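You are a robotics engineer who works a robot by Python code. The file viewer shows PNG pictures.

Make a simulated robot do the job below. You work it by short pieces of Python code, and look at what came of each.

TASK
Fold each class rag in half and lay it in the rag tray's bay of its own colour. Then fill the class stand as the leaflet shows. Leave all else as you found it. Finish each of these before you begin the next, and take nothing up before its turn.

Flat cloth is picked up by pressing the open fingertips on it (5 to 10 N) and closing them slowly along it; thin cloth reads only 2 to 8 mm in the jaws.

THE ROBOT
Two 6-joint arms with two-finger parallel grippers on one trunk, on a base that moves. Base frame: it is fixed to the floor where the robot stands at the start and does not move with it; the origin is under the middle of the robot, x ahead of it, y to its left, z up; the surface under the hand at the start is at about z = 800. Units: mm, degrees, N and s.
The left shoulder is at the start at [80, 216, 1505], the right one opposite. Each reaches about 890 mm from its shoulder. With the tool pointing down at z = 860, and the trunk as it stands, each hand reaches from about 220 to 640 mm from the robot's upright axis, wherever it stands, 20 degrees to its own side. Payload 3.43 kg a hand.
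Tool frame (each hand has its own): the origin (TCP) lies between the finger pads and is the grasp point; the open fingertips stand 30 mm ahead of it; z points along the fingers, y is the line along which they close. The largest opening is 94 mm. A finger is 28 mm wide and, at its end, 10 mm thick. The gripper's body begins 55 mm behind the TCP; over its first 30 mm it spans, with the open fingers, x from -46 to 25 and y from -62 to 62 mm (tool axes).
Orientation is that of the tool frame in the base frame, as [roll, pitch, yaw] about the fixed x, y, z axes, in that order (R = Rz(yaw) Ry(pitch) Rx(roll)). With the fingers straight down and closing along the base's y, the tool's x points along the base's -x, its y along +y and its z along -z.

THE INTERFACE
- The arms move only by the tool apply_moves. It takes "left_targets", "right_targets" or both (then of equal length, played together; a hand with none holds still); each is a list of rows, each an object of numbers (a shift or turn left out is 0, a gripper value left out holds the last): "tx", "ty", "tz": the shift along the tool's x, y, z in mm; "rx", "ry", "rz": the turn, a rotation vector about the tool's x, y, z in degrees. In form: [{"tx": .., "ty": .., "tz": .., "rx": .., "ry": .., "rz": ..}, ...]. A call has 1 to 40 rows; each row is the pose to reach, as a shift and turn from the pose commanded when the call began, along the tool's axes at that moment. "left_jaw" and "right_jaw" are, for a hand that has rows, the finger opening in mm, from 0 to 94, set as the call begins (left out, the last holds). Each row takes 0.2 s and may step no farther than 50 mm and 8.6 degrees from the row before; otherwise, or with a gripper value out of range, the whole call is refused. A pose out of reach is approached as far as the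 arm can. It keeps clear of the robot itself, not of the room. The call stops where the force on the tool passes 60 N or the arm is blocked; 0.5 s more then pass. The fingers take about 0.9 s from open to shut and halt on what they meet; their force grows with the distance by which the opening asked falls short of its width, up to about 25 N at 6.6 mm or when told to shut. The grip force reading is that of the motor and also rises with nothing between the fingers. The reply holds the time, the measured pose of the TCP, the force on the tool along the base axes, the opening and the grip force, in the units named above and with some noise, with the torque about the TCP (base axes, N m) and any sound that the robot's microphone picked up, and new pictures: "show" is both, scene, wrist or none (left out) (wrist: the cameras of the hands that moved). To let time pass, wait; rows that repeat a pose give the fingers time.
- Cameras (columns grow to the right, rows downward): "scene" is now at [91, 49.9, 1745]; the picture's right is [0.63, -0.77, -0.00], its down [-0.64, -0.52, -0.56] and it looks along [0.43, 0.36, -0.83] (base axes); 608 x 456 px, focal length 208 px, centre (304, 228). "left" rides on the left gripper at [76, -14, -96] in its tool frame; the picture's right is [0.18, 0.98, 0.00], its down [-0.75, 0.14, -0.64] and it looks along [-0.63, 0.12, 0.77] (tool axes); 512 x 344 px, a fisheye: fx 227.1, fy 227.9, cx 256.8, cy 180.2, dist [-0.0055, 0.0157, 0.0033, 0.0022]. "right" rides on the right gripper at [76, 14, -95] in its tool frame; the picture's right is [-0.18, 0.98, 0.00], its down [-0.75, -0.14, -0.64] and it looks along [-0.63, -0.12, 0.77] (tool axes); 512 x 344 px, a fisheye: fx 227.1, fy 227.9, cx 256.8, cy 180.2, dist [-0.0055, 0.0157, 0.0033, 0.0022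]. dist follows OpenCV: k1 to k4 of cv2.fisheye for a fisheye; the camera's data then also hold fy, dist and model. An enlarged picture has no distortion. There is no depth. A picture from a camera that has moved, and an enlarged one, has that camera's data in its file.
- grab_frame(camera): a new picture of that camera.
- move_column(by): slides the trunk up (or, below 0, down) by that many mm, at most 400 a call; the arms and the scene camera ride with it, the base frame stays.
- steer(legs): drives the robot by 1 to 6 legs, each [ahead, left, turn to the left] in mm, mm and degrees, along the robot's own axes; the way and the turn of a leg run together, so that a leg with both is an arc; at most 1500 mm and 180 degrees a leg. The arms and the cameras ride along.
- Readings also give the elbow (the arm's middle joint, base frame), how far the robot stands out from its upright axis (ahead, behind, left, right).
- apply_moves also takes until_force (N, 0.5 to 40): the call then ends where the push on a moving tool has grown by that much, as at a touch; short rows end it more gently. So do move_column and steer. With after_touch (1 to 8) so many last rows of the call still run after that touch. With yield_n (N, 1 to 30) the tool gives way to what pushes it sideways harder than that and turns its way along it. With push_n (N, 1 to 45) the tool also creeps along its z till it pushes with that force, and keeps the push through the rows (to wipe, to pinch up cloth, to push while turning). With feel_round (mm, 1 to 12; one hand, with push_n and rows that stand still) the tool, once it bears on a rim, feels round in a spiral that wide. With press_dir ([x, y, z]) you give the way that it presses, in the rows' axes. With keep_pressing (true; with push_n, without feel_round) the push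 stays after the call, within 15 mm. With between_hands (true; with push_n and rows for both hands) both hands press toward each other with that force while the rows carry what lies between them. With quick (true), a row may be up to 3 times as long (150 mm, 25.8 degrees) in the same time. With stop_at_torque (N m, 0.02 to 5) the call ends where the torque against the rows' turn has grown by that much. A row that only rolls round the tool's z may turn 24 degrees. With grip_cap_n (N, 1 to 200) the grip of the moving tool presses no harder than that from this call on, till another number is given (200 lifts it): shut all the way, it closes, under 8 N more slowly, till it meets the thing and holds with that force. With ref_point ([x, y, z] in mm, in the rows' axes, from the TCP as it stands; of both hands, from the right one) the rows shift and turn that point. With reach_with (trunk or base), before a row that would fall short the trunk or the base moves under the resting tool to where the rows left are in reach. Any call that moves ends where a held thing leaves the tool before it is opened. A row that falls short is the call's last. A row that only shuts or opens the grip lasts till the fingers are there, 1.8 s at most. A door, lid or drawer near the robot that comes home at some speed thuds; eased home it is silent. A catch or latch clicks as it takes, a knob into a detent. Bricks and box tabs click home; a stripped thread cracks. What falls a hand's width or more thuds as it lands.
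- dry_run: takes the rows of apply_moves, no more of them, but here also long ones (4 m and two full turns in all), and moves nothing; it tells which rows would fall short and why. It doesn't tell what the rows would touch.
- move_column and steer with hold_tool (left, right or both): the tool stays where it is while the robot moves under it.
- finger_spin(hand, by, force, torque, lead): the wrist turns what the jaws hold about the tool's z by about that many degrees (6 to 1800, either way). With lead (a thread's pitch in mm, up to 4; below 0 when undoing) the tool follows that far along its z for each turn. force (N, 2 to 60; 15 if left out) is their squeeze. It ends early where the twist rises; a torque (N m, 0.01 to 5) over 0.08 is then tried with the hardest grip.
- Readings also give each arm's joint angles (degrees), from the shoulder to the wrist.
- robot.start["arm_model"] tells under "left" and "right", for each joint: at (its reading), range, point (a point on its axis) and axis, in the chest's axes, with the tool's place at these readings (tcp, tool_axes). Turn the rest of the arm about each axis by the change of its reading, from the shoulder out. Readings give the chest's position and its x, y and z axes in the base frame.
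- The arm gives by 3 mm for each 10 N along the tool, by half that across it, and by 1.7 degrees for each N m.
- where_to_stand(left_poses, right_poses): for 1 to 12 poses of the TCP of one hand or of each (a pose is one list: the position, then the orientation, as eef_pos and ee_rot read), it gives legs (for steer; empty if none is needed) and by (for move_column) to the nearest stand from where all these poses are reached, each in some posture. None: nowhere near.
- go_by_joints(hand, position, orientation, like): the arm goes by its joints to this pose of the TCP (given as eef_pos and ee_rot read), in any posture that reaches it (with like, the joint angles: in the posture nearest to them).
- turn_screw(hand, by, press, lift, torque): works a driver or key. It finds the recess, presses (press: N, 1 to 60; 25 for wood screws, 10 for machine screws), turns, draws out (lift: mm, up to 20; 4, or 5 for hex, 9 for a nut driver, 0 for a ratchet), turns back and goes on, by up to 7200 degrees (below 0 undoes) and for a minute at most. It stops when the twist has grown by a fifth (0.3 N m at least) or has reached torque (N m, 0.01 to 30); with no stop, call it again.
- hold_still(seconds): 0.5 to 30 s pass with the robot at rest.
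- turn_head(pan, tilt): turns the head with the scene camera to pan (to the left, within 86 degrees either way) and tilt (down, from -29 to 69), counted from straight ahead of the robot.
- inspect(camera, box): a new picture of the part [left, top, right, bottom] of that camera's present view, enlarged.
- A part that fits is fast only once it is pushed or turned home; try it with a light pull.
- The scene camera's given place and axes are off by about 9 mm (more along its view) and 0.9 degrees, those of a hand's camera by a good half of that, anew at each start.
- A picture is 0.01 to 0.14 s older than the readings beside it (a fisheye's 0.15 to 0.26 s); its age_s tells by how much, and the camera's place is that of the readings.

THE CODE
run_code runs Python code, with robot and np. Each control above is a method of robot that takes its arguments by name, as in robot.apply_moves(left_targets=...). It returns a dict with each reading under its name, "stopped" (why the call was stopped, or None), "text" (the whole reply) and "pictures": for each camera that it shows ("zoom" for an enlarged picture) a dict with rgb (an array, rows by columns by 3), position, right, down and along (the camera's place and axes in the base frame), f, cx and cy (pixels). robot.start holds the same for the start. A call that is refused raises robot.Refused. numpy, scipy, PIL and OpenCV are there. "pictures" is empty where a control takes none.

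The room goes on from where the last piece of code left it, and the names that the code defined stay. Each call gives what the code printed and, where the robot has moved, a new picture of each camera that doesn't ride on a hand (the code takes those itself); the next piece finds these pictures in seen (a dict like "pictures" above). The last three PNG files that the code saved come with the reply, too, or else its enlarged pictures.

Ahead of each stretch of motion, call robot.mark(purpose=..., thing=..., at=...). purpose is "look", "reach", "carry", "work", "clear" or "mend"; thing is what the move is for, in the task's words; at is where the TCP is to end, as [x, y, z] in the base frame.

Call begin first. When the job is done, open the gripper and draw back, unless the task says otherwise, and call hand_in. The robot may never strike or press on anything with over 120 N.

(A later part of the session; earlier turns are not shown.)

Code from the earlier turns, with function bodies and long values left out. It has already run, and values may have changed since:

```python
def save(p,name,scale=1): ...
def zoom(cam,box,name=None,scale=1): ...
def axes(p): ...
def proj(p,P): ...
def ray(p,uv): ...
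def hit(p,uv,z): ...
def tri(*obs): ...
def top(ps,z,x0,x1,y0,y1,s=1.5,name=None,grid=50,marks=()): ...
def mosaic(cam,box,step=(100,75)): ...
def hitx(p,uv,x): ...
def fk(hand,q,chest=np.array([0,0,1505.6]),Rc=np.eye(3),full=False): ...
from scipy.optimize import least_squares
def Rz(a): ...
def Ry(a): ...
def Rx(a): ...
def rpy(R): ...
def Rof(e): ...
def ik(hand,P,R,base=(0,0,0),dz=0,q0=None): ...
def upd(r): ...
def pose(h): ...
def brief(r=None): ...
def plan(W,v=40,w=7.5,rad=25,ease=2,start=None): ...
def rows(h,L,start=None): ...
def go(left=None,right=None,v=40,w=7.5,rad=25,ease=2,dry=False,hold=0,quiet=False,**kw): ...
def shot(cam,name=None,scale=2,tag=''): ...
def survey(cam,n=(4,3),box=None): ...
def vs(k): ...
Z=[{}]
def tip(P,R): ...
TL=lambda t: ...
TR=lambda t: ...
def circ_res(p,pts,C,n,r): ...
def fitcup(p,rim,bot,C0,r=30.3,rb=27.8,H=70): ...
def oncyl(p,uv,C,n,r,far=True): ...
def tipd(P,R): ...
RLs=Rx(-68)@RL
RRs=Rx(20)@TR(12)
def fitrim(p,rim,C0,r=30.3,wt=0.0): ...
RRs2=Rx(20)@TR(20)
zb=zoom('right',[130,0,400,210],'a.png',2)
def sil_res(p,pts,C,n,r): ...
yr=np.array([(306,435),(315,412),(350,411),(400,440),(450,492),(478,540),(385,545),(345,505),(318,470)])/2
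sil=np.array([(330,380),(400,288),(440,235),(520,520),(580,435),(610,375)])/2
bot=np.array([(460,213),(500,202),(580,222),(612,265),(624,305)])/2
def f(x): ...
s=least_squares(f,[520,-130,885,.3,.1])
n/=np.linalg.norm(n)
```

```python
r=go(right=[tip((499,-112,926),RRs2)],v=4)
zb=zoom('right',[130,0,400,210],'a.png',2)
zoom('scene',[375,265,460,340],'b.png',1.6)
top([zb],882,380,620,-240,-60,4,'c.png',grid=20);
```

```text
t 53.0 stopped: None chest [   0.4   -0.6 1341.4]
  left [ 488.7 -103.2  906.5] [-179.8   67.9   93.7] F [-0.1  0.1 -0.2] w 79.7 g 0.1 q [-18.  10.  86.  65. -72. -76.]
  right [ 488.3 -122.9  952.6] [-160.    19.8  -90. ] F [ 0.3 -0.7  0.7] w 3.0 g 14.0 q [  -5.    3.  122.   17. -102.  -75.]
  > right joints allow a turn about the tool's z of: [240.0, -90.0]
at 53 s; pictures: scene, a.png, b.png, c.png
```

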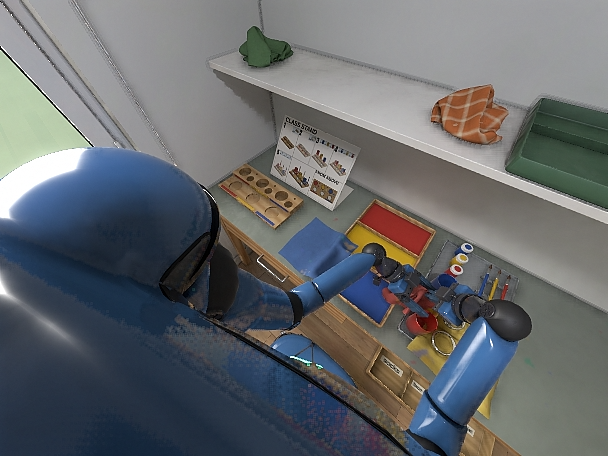

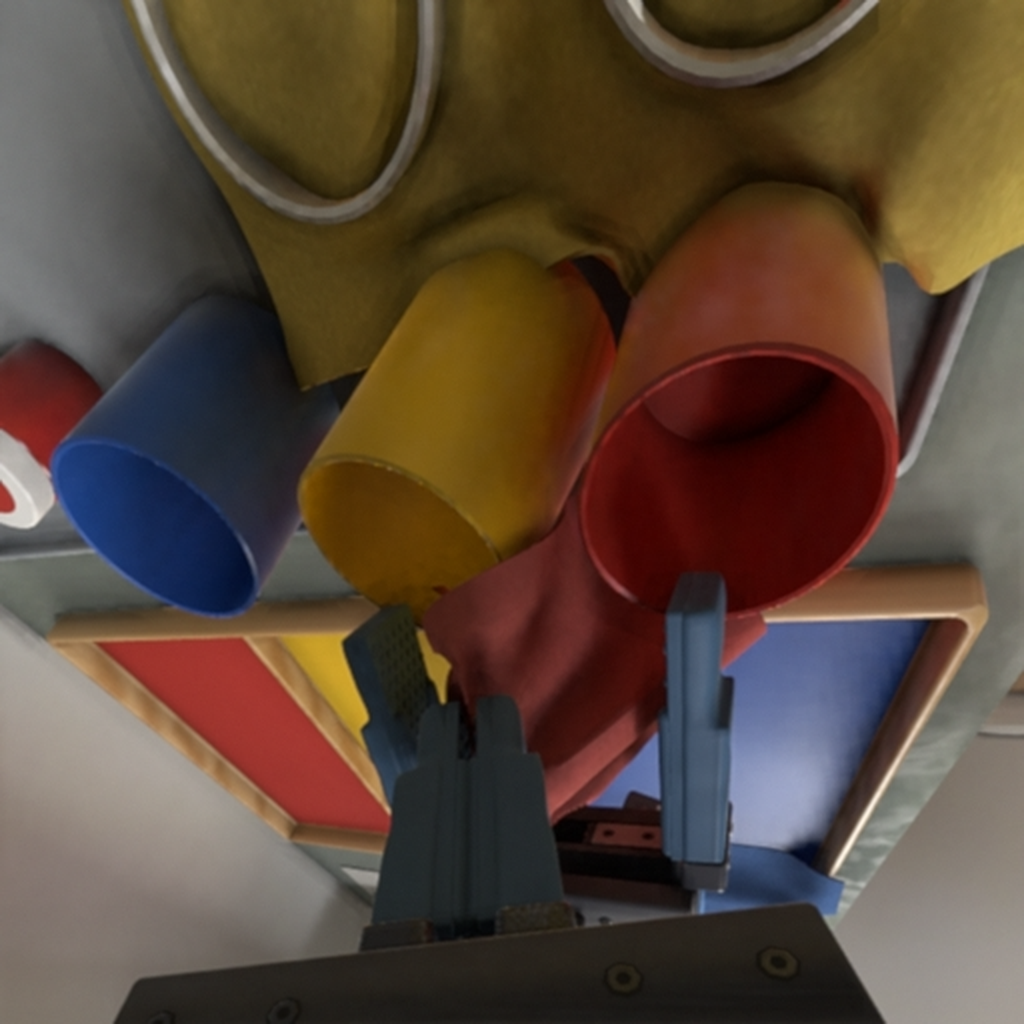

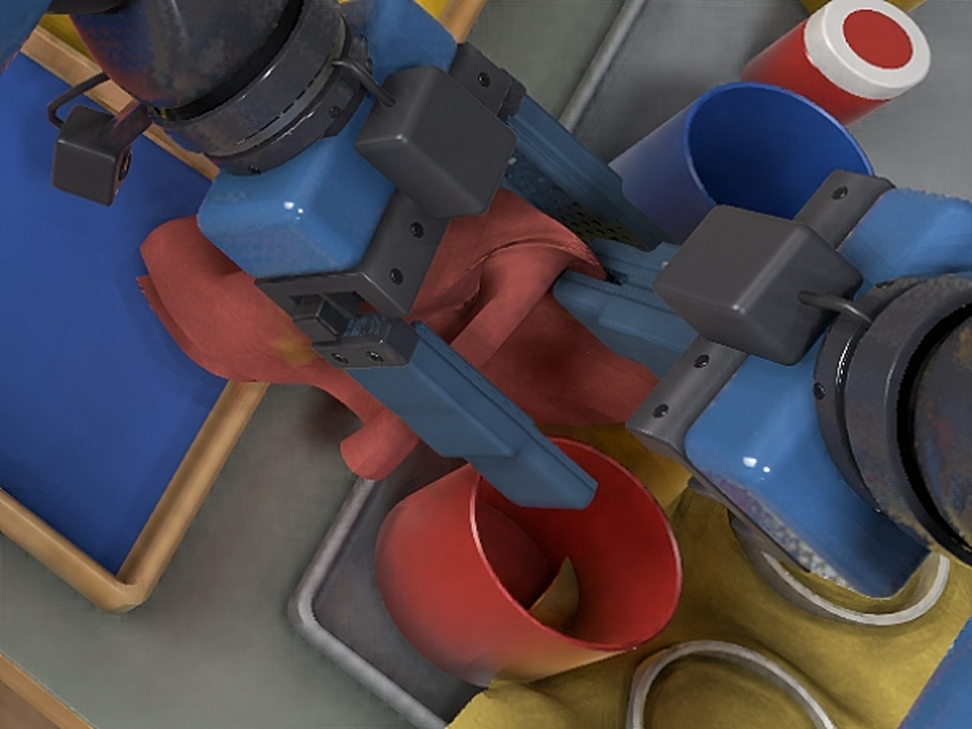

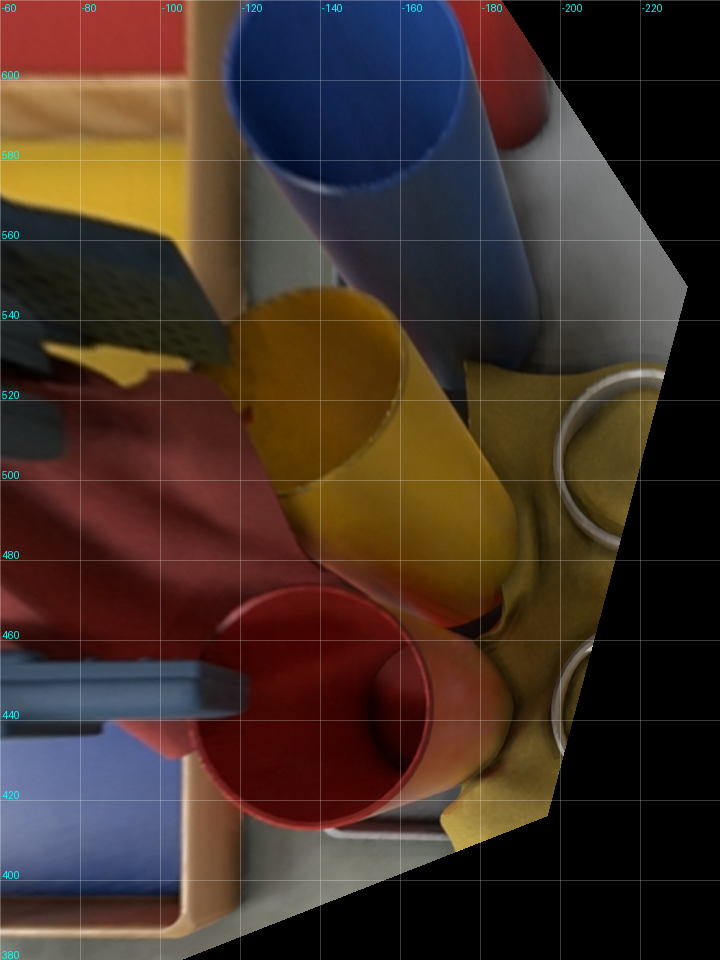

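```python
def fitsil(p,rim,sil,x0):
    def f(x):
        n=np.array([x[3],x[4],1.]);n/=np.linalg.norm(n)
        return np.r_[circ_res(p,rim,x[:3],n,30.3),sil_res(p,sil,x[:3],n,30.3)]
    s=least_squares(f,x0); n=np.r_[s.x[3:],1];n/=np.linalg.norm(n)
    print('rim',s.x[:3],'axis',n*100,'tilt',round(np.degrees(np.arccos(n[2])),1),'err',np.abs(s.fun).max().round(1),'base',s.x[:3]-78*n); return s.x[:3],n
yr=np.array([(299,495),(308,468),(345,454),(400,467),(455,505),(498,555),(375,601),(335,570),(308,530)])/2
sil=np.array([(330,430),(380,350),(425,285),(570,490),(595,420),(610,375)])/2
C,n=fitsil(zb,yr,sil,[520,-138,885,.2,.1])
z2=zoom('right',[190,70,310,170],'a.png',2)
P,R=pose('left'); print('far tip corner',P+R@np.array([14,40,30]),P+R@np.array([14,50,30]))
```

```text
rim [ 521.2 -135.   884.8] axis [20.1 13.5 97. ] tilt 14.0 err 2.1 base [ 505.5 -145.5  809.1]
far tip corner [ 530.  -123.2  882.2] [ 540.  -122.6  882.2]
at 53 s; pictures: a.png
```

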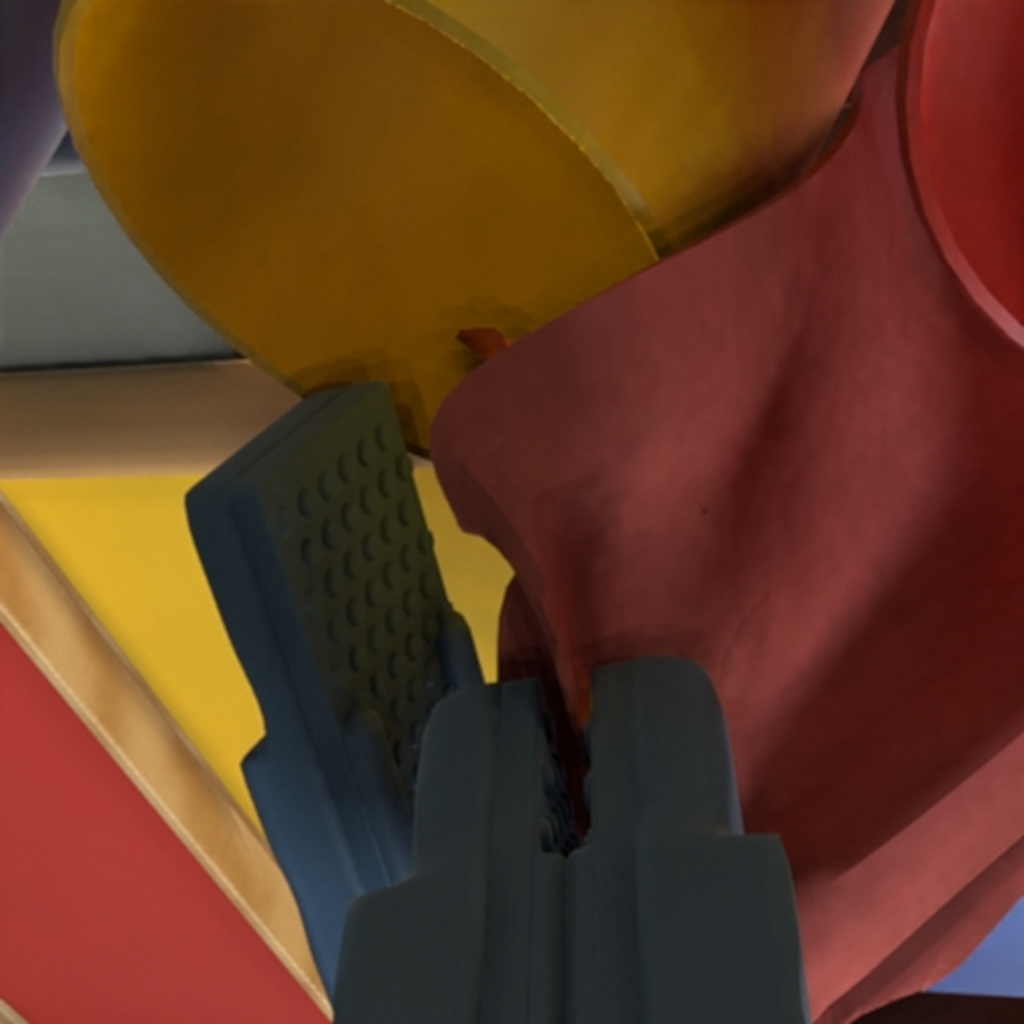

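```python
P,R=pose('left')
r=go(left=[(P+[0,0,6],R)],right=[tip((495,-114,915),RRs2)],v=4)
zb=zoom('right',[130,0,400,210],'a.png',2)
top([zb],882,380,620,-240,-60,4,'c.png',grid=20);
```

```text
t 54.5 stopped: None chest [   0.4   -0.6 1341.4]
  left [ 487.6 -103.4  913.9] [-179.7   67.8   93.9] F [-0.8 -0.2  0. ] w 79.7 g 0.1 q [-18.  10.  87.  64. -73. -75.]
  right [ 485.5 -123.1  941.1] [-160.    19.8  -90. ] F [-0.4 -0.3  0.1] w 3.0 g 14.2 q [  -5.    2.  121.   17. -100.  -76.]
  > left joints allow a turn about the tool's z of: [90.0, -240.0]
  > right joints allow a turn about the tool's z of: [240.0, -90.0]
at 54 s; pictures: scene, a.png, c.png
```

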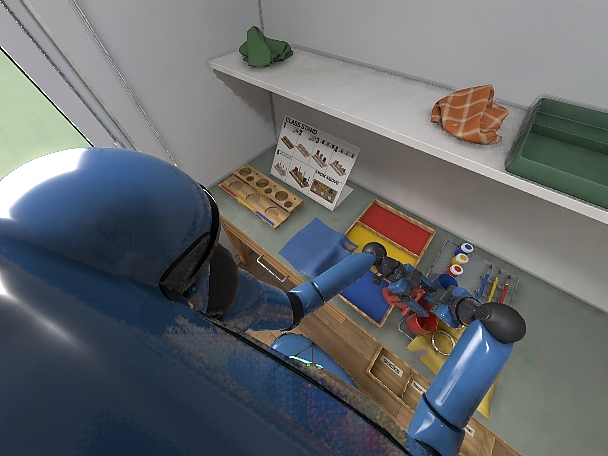

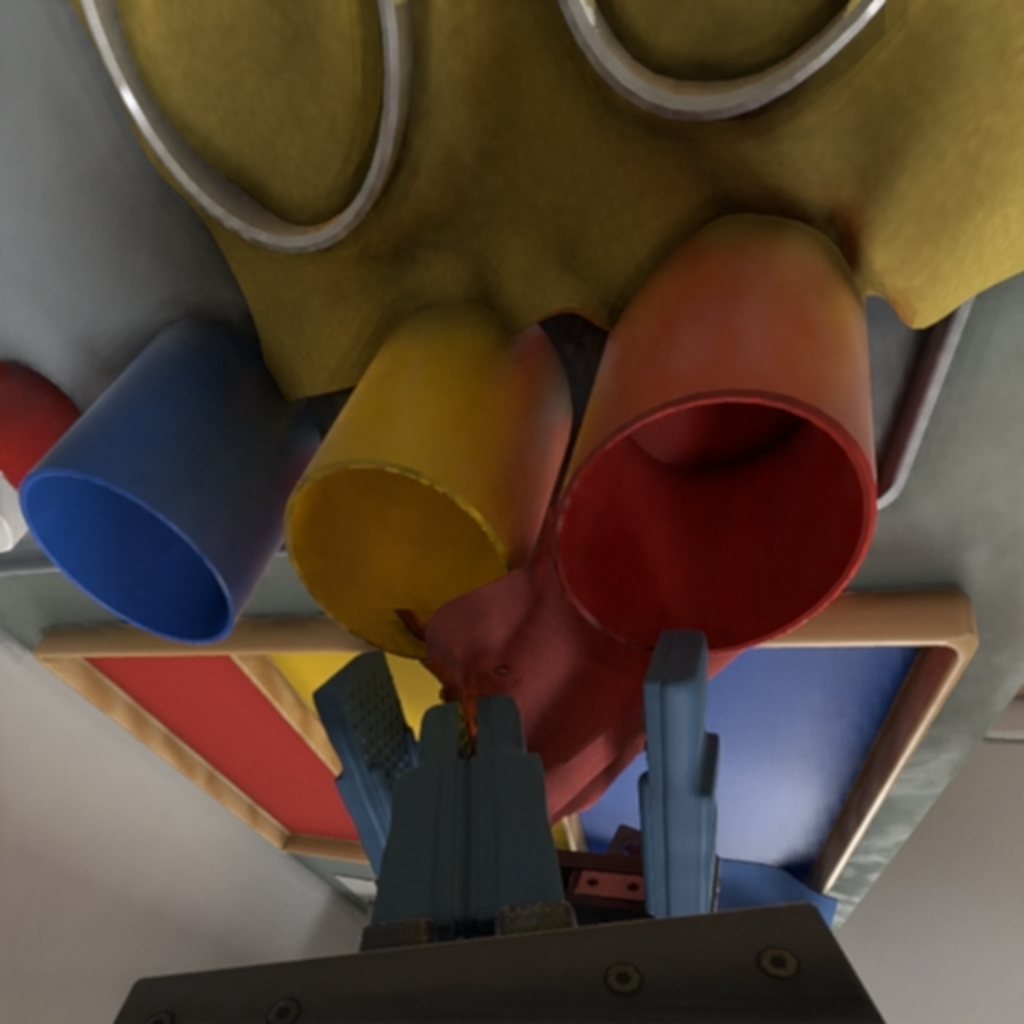

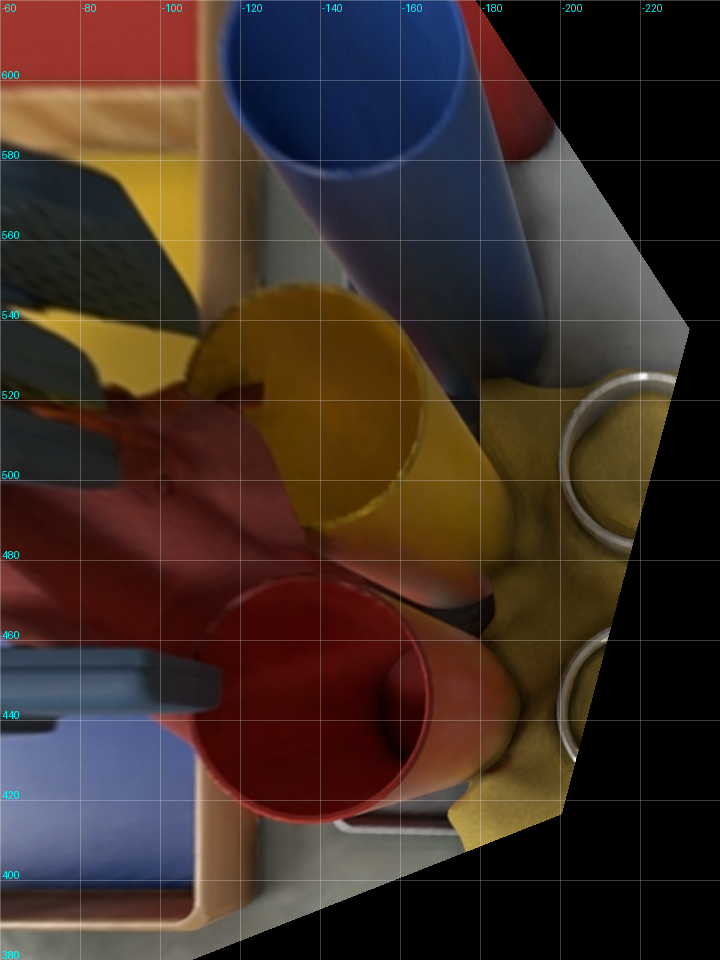

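```python
P,R=pose('left')
piv=P+R@np.array([14,45,30]); R2=Ry(5)@R; P2=piv-R2@np.array([14,45,30])
r=go(left=[(P2+[0,-4,-2],R2)],v=6,quiet=True)
P,R=pose('left')
r=go(left=[(P+[0,0,-14],R)],v=1.5,until_force=7,ease=0)
zb=zoom('right',[130,0,400,210],'a.png',2)
top([zb],882,380,620,-240,-60,4,'c.png',grid=20);
```

```text
t 57.3 stopped: stopped in row 7 (left hand): the force on the tool changed by as much as was asked; the commanded pose now lies on the row's line, as far along as the tool got chest [   0.2   -0.5 1341.4]
  left [ 491.  -108.2  911.1] [-168.6   67.5  104.1] F [-0.2 -0.8  3.1] w 79.7 g 0.2 q [-18.  11.  84.  65. -74. -72.]
  right [ 485.4 -123.   941.2] [-160.    19.8  -90. ] F [-0.4  1.1 -0.1] w 3.0 g 14.1 q [  -5.    2.  121.   17. -100.  -76.]
  > left joints allow a turn about the tool's z of: [100.0, -240.0]
  > stopped in row 7 (left hand): the force on the tool changed by as much as was asked; the commanded pose now lies on the row's line, as far along as the tool got
at 57 s; pictures: scene, a.png, c.png
```

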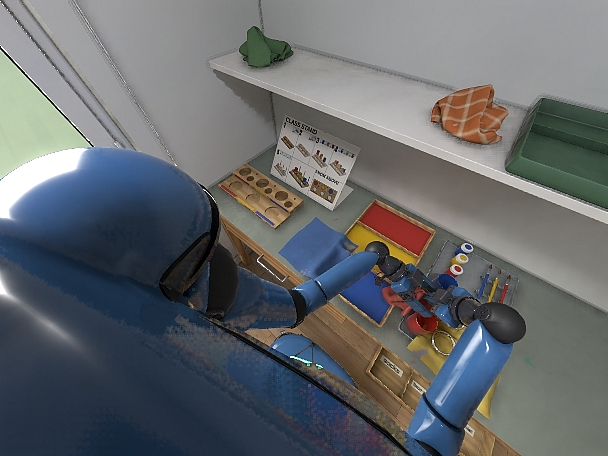

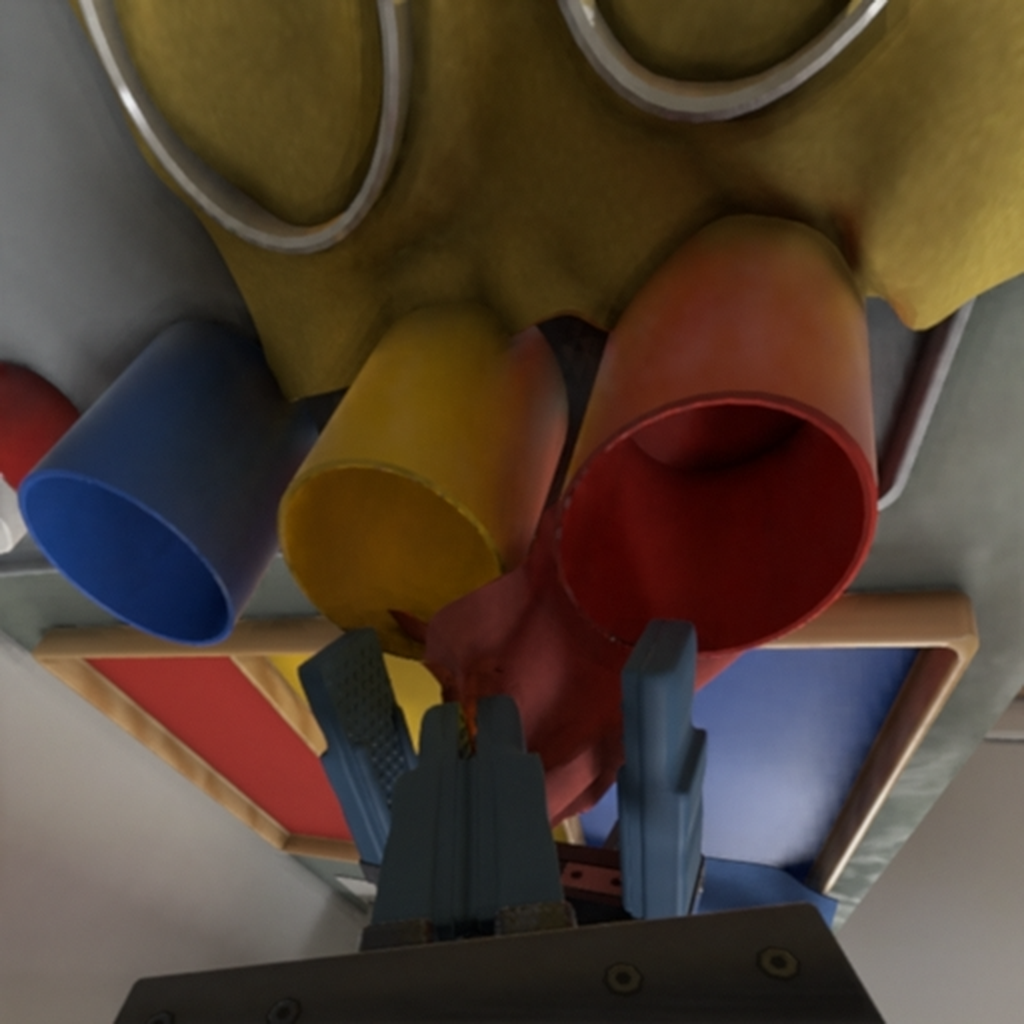

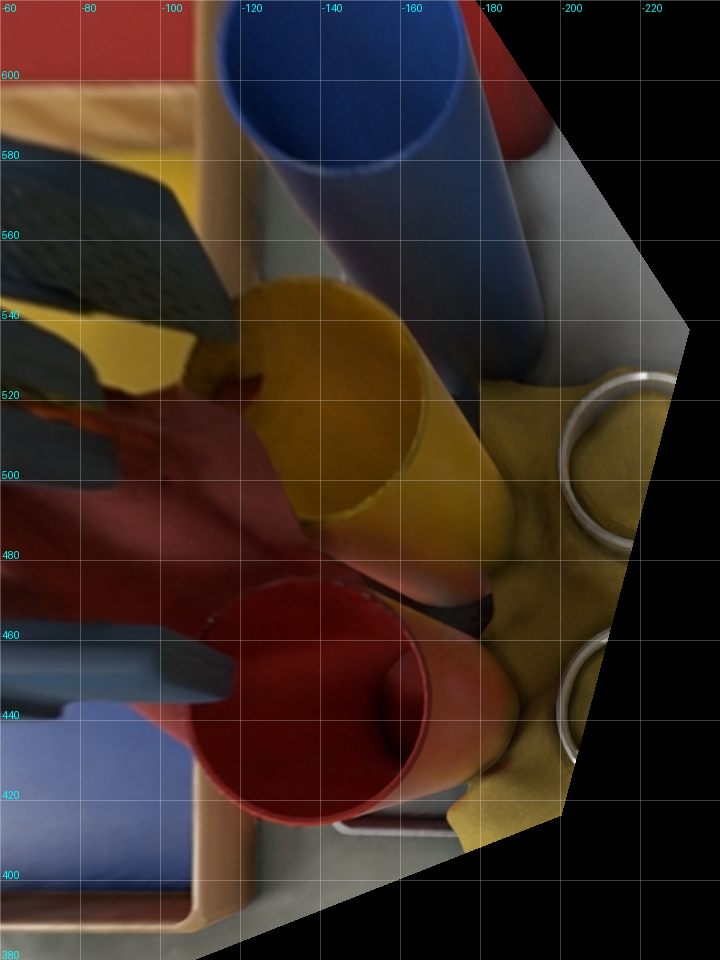

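```python
P,R=pose('left'); dn=(R.T@np.array([0,0,-1.])).round(3).tolist()
r=upd(robot.apply_moves(left_targets=Z*4,push_n=7,press_dir=dn,keep_pressing=True)); brief(r)
r=go(right=[tip((505,-116,943),RRs2)],v=4,until_force=3)
zb=zoom('right',[130,0,400,210],'a.png',2)
z2=zoom('right',[190,70,310,170],'b.png',2)
```

```text
t 58.2 stopped: None chest [  -0.5    0.4 1341.6]
  left [ 491.6 -108.8  911.3] [-168.4   67.7  104.5] F [0.2 0.5 6.2] w 79.7 g 0.1 q [-18.  11.  84.  65. -73. -72.]
  right [ 485.1 -122.8  941.4] [-160.    19.7  -89.9] F [-0.3 -0.6 -0.8] w 3.0 g 14.0 q [  -5.    2.  121.   17. -100.  -76.]
  > left joints allow a turn about the tool's z of: [100.0, -240.0]
t 61.0 stopped: stopped in row 10 (right hand): the force on the tool changed by as much as was asked; the commanded pose now lies on the row's line, as far along as the tool got chest [  -0.2    0.6 1341.7]
  left [ 491.1 -108.2  908.2] [-166.8   67.4  105.8] F [-0.4 -1.   0. ] w 79.8 g 0.0 q [-18.  11.  84.  65. -74. -72.]
  right [ 494.2 -126.2  966.7] [-159.9   19.8  -89.9] F [-0.6 -0.6 -1.1] w 3.0 g 14.1 q [  -4.    5.  122.   18. -104.  -74.]
  > right joints allow a turn about the tool's z of: [240.0, -90.0]
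  > stopped in row 10 (right hand): the force on the tool changed by as much as was asked; the commanded pose now lies on the row's line, as far along as the tool got
at 61 s; pictures: scene, a.png, b.png
```

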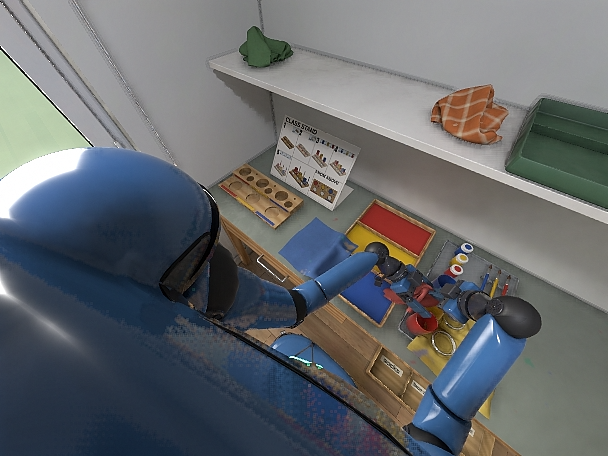

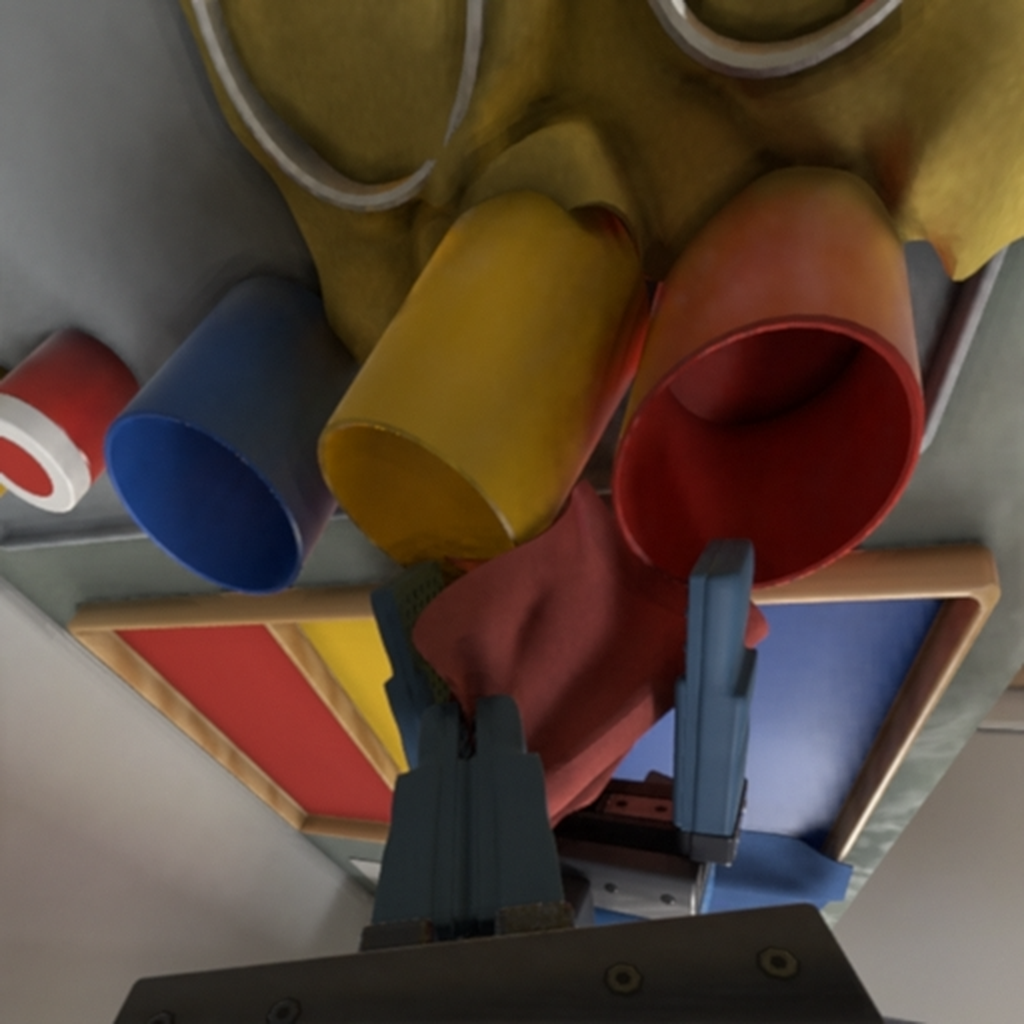

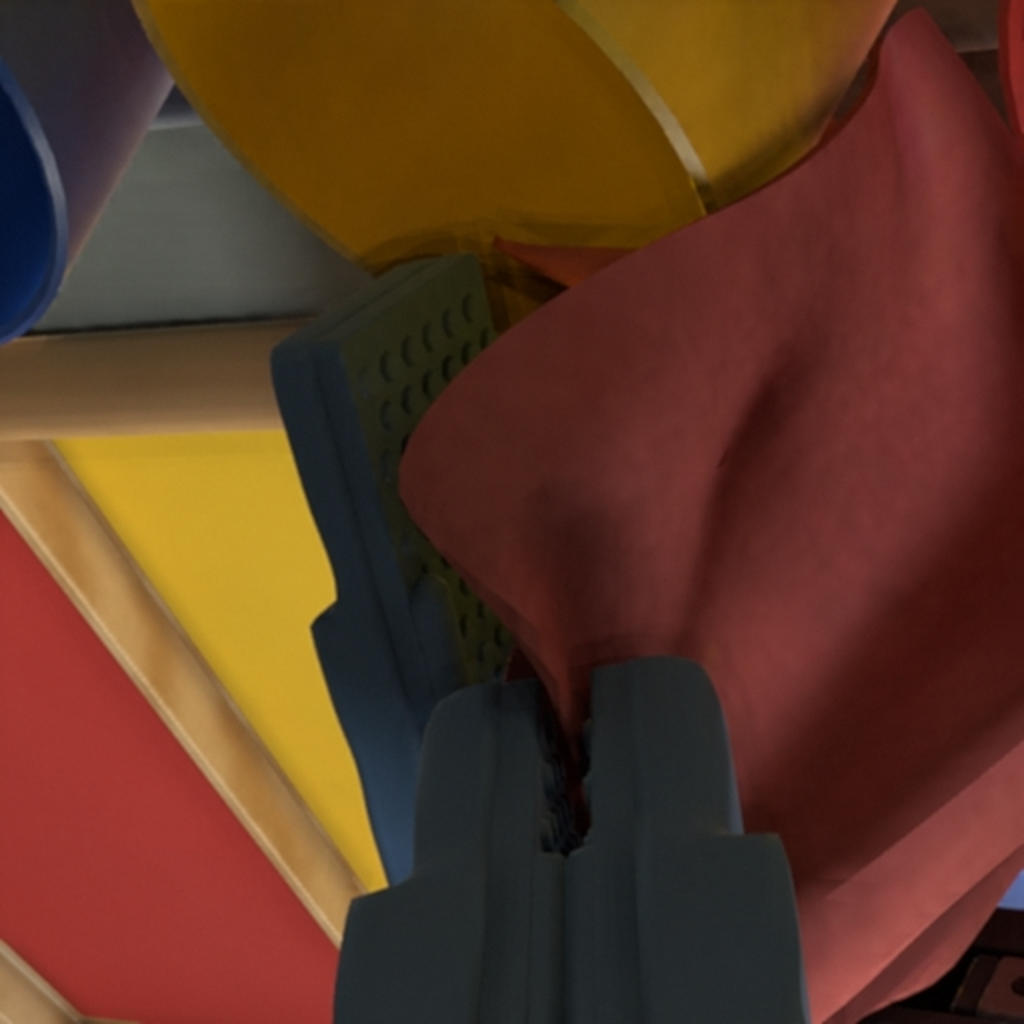

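```python
P,R=pose('left')
r=go(left=[(P+[0,0,3],R),tip((490,-131,905),RLs)],right=[tip((503,-116,928),RRs2),tip((499,-114,914),RRs2)],v=5,w=3,rad=3)
zb=zoom('right',[130,0,400,210],'a.png',2)
top([zb],882,380,620,-240,-60,4,'c.png',grid=20);
```

```text
t 63.1 stopped: None chest [  -0.1    0.6 1341.7]
  left [ 490.4 -104.6  916.6] [-180.    67.7   89.8] F [0.  0.2 0.3] w 79.7 g 0.0 q [-18.  12.  84.  65. -77. -77.]
  right [ 489.1 -122.7  942.9] [-159.8   20.4  -89.8] F [ 0.3 -0.5  0.1] w 3.0 g 14.2 q [  -4.    2.  120.   18. -100.  -76.]
  > left joints allow a turn about the tool's z of: [90.0, -250.0]
  > right joints allow a turn about the tool's z of: [240.0, -90.0]
at 63 s; pictures: scene, a.png, c.png
```

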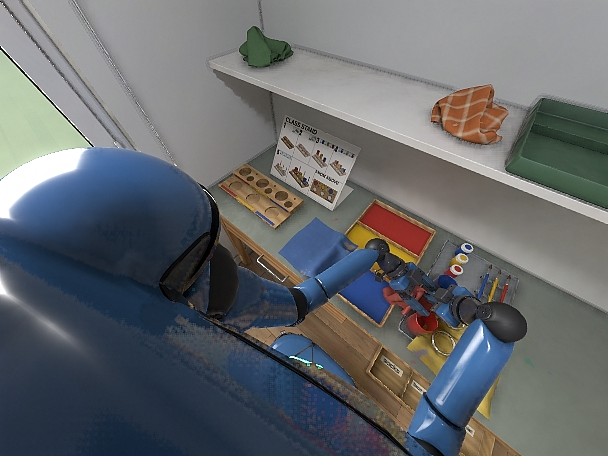

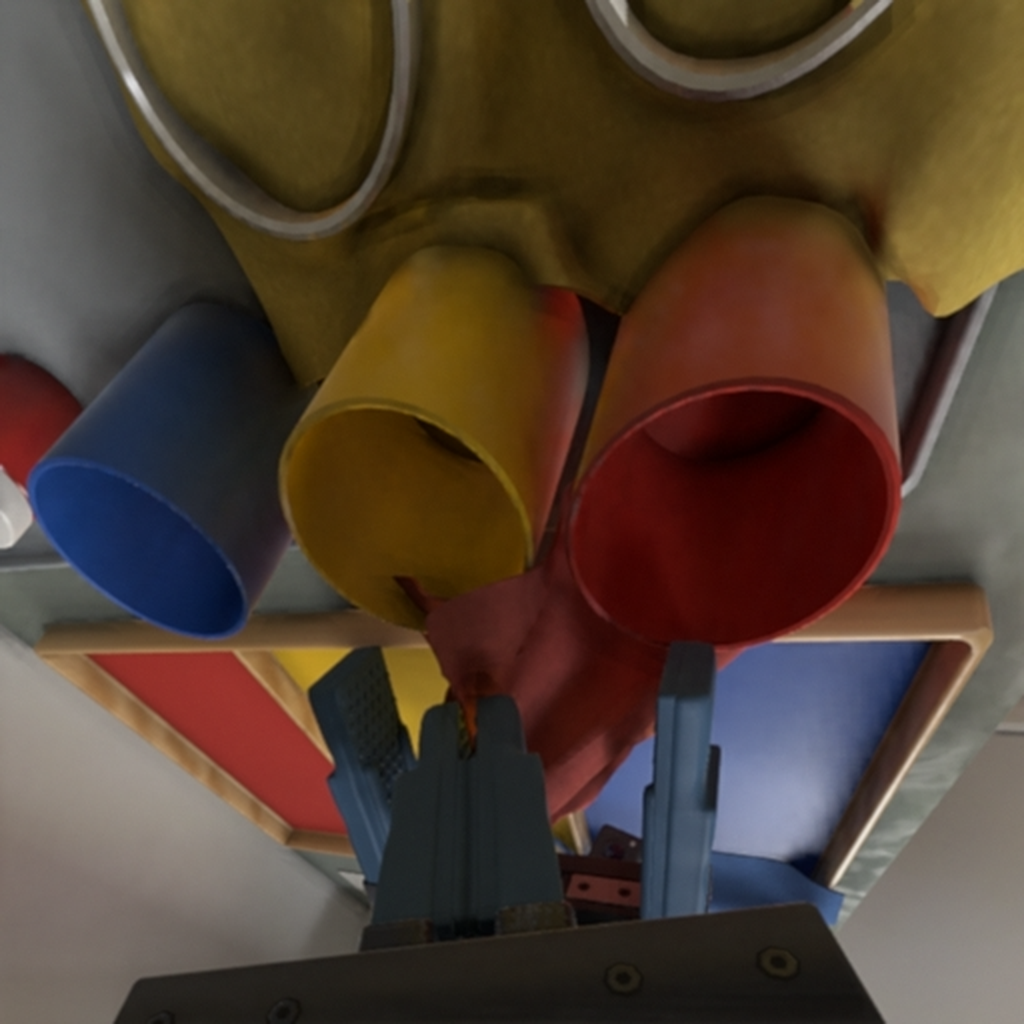

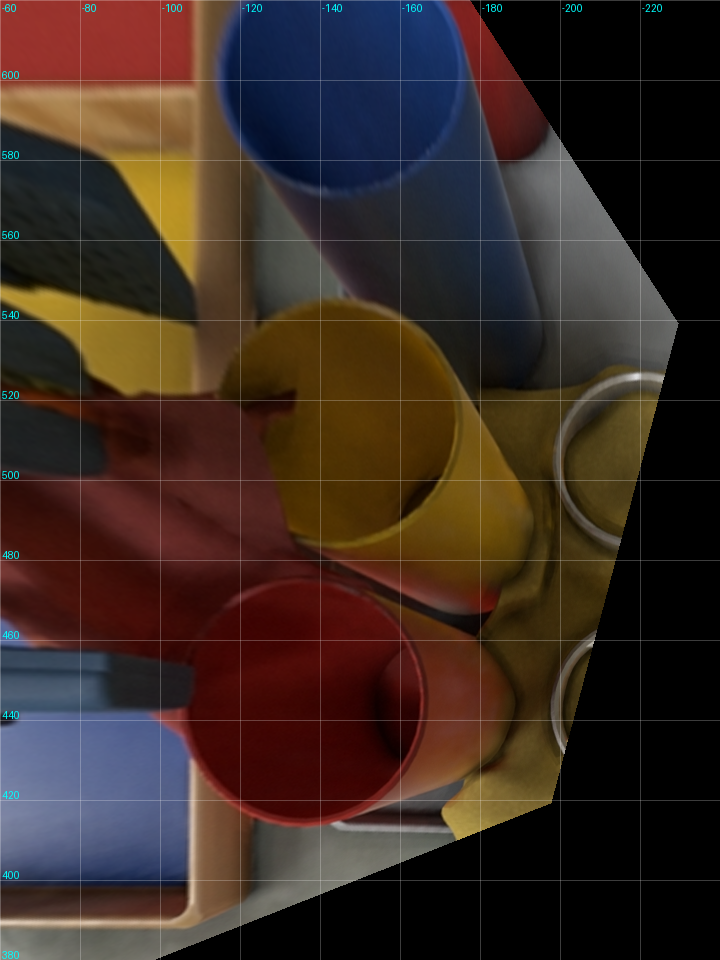

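```python
RRs3=Rx(24)@TR(16)
r=go(left=[tip((502,-131,908),RLs)],right=[tip((514,-117,928),RRs3)],v=8,w=3,quiet=True)
r=go(left=[tip((514,-138,908),RLs),tip((514,-150,904),RLs)],v=6,left_jaw=47,rad=4,until_force=5)
zb=zoom('right',[130,0,400,210],'a.png',2)
top([zb],882,380,620,-240,-60,4,'c.png',grid=20)
zoom('scene',[385,270,455,330],'b.png',1.6);
```

```text
t 66.5 stopped: None chest [  -0.1    0.6 1341.7]
  left [ 515.9 -121.9  912.8] [179.8  68.1  89.9] F [ 0.5 -0.4 -1.3] w 46.8 g 0.0 q [-19.  17.  77.  66. -74. -79.]
  right [ 503.7 -130.4  953.3] [-164.    23.7  -90.3] F [-0.2 -0.4 -0.6] w 3.0 g 13.7 q [  -1.    7.  117.   23. -105.  -75.]
  > left joints allow a turn about the tool's z of: [90.0, -250.0]
at 66 s; pictures: scene, a.png, c.png, b.png
```

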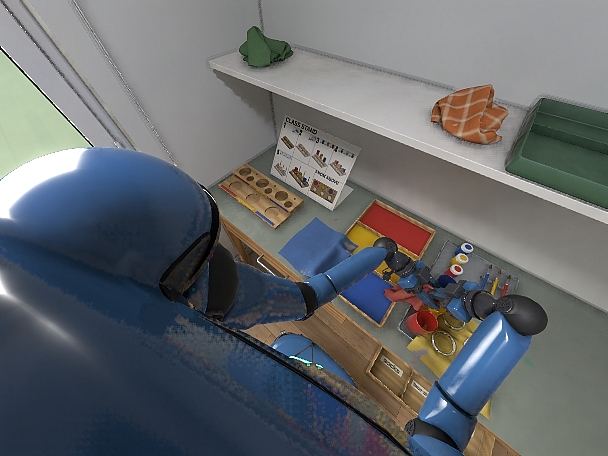

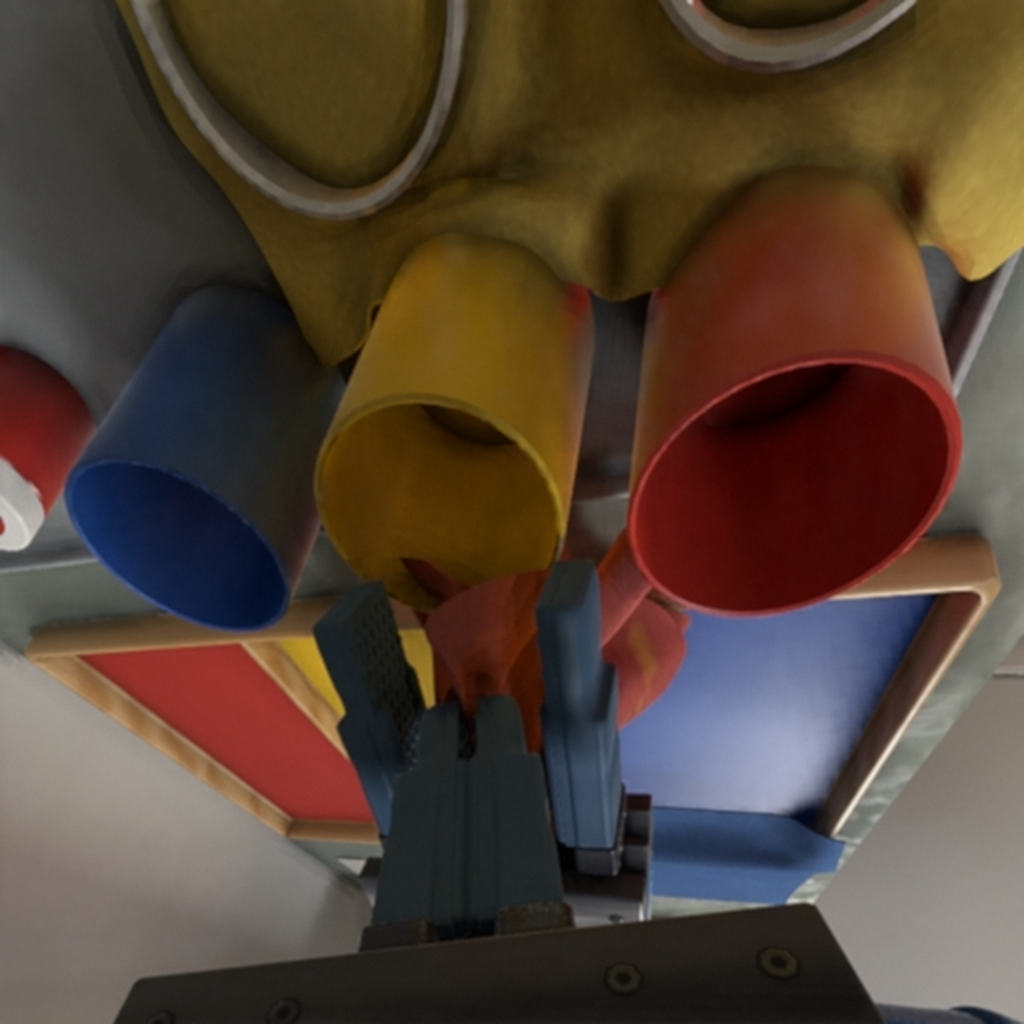

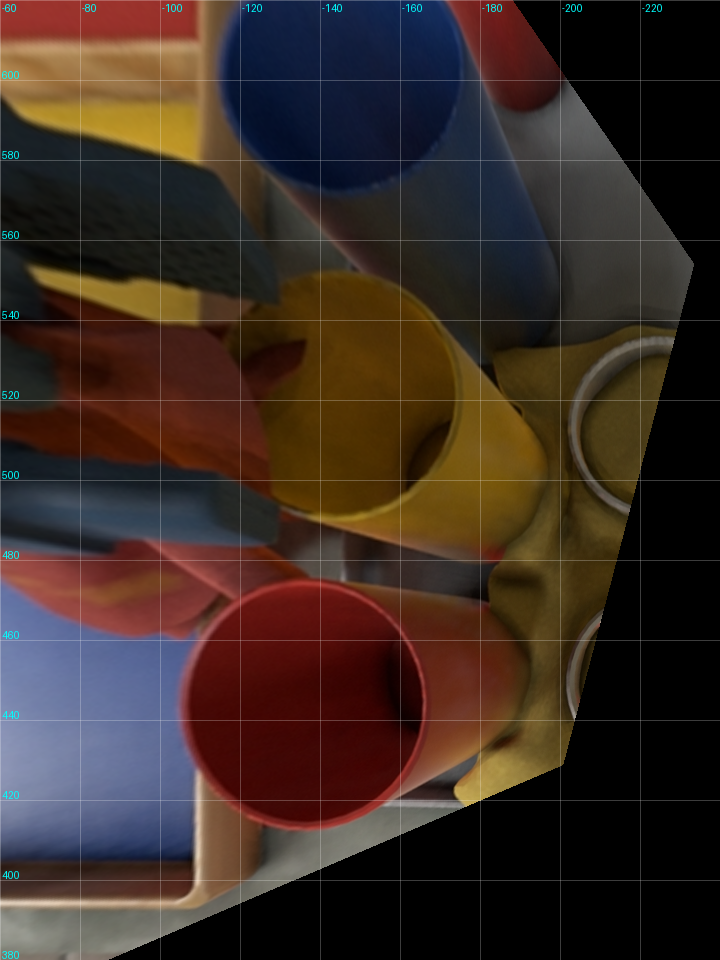

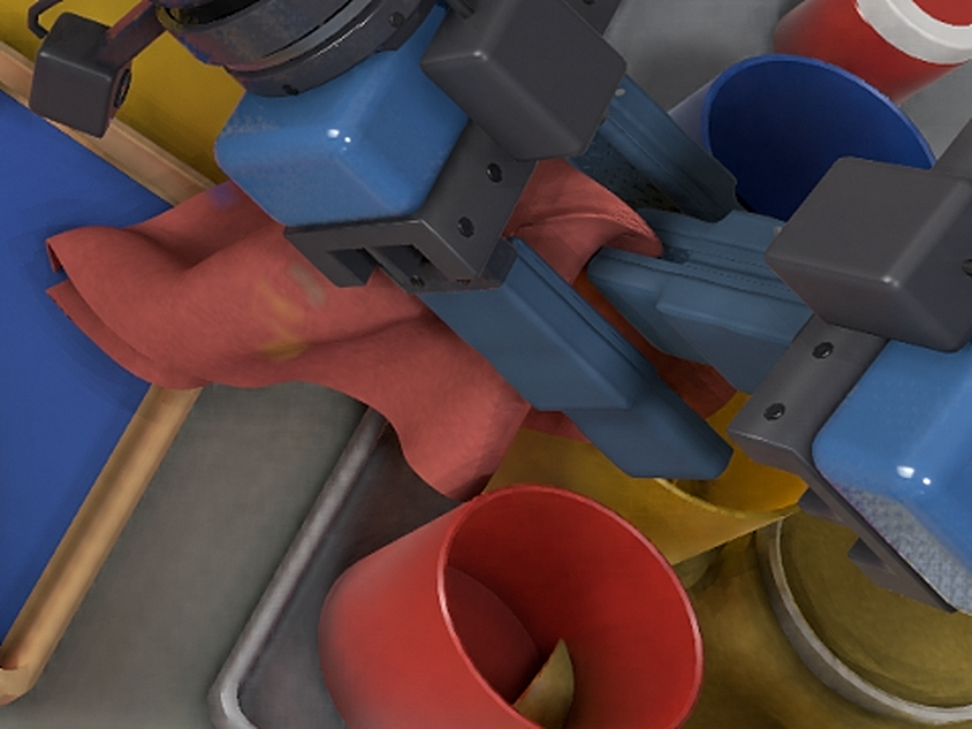

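```python
P,R=pose('left')
r=go(left=[(P+[6,-5,0],R)],v=5,quiet=True)
P,R=pose('left')
r=go(left=[(P+[0,0,-12],R)],v=1.2,until_force=5,ease=0)
zb=zoom('right',[130,0,400,210],'a.png',2)
top([zb],882,380,620,-240,-60,4,'c.png',grid=20)
zoom('scene',[385,270,455,330],'b.png',1.6);
```

```text
t 69.9 stopped: stopped in row 9 (left hand): the force on the tool changed by as much as was asked (hand on the other arm); the commanded pose now lies on the row's line, as far along as the tool got chest [  -0.3    0.6 1341.7]
  left [ 522.6 -128.4  909.3] [178.9  68.5  89.1] F [ 0.1 -0.6  1.7] w 46.8 g 0.2 q [-19.  18.  74.  67. -73. -81.]
  right [ 503.9 -130.2  953.4] [-164.    23.7  -90.3] F [0.  0.4 0.2] w 3.0 g 14.7 q [  -1.    7.  117.   23. -105.  -75.]
  > left joints allow a turn about the tool's z of: [90.0, -250.0]
  > stopped in row 9 (left hand): the force on the tool changed by as much as was asked (hand on the other arm); the commanded pose now lies on the row's line, as far along as the tool got
at 70 s; pictures: scene, a.png, c.png, b.png
```

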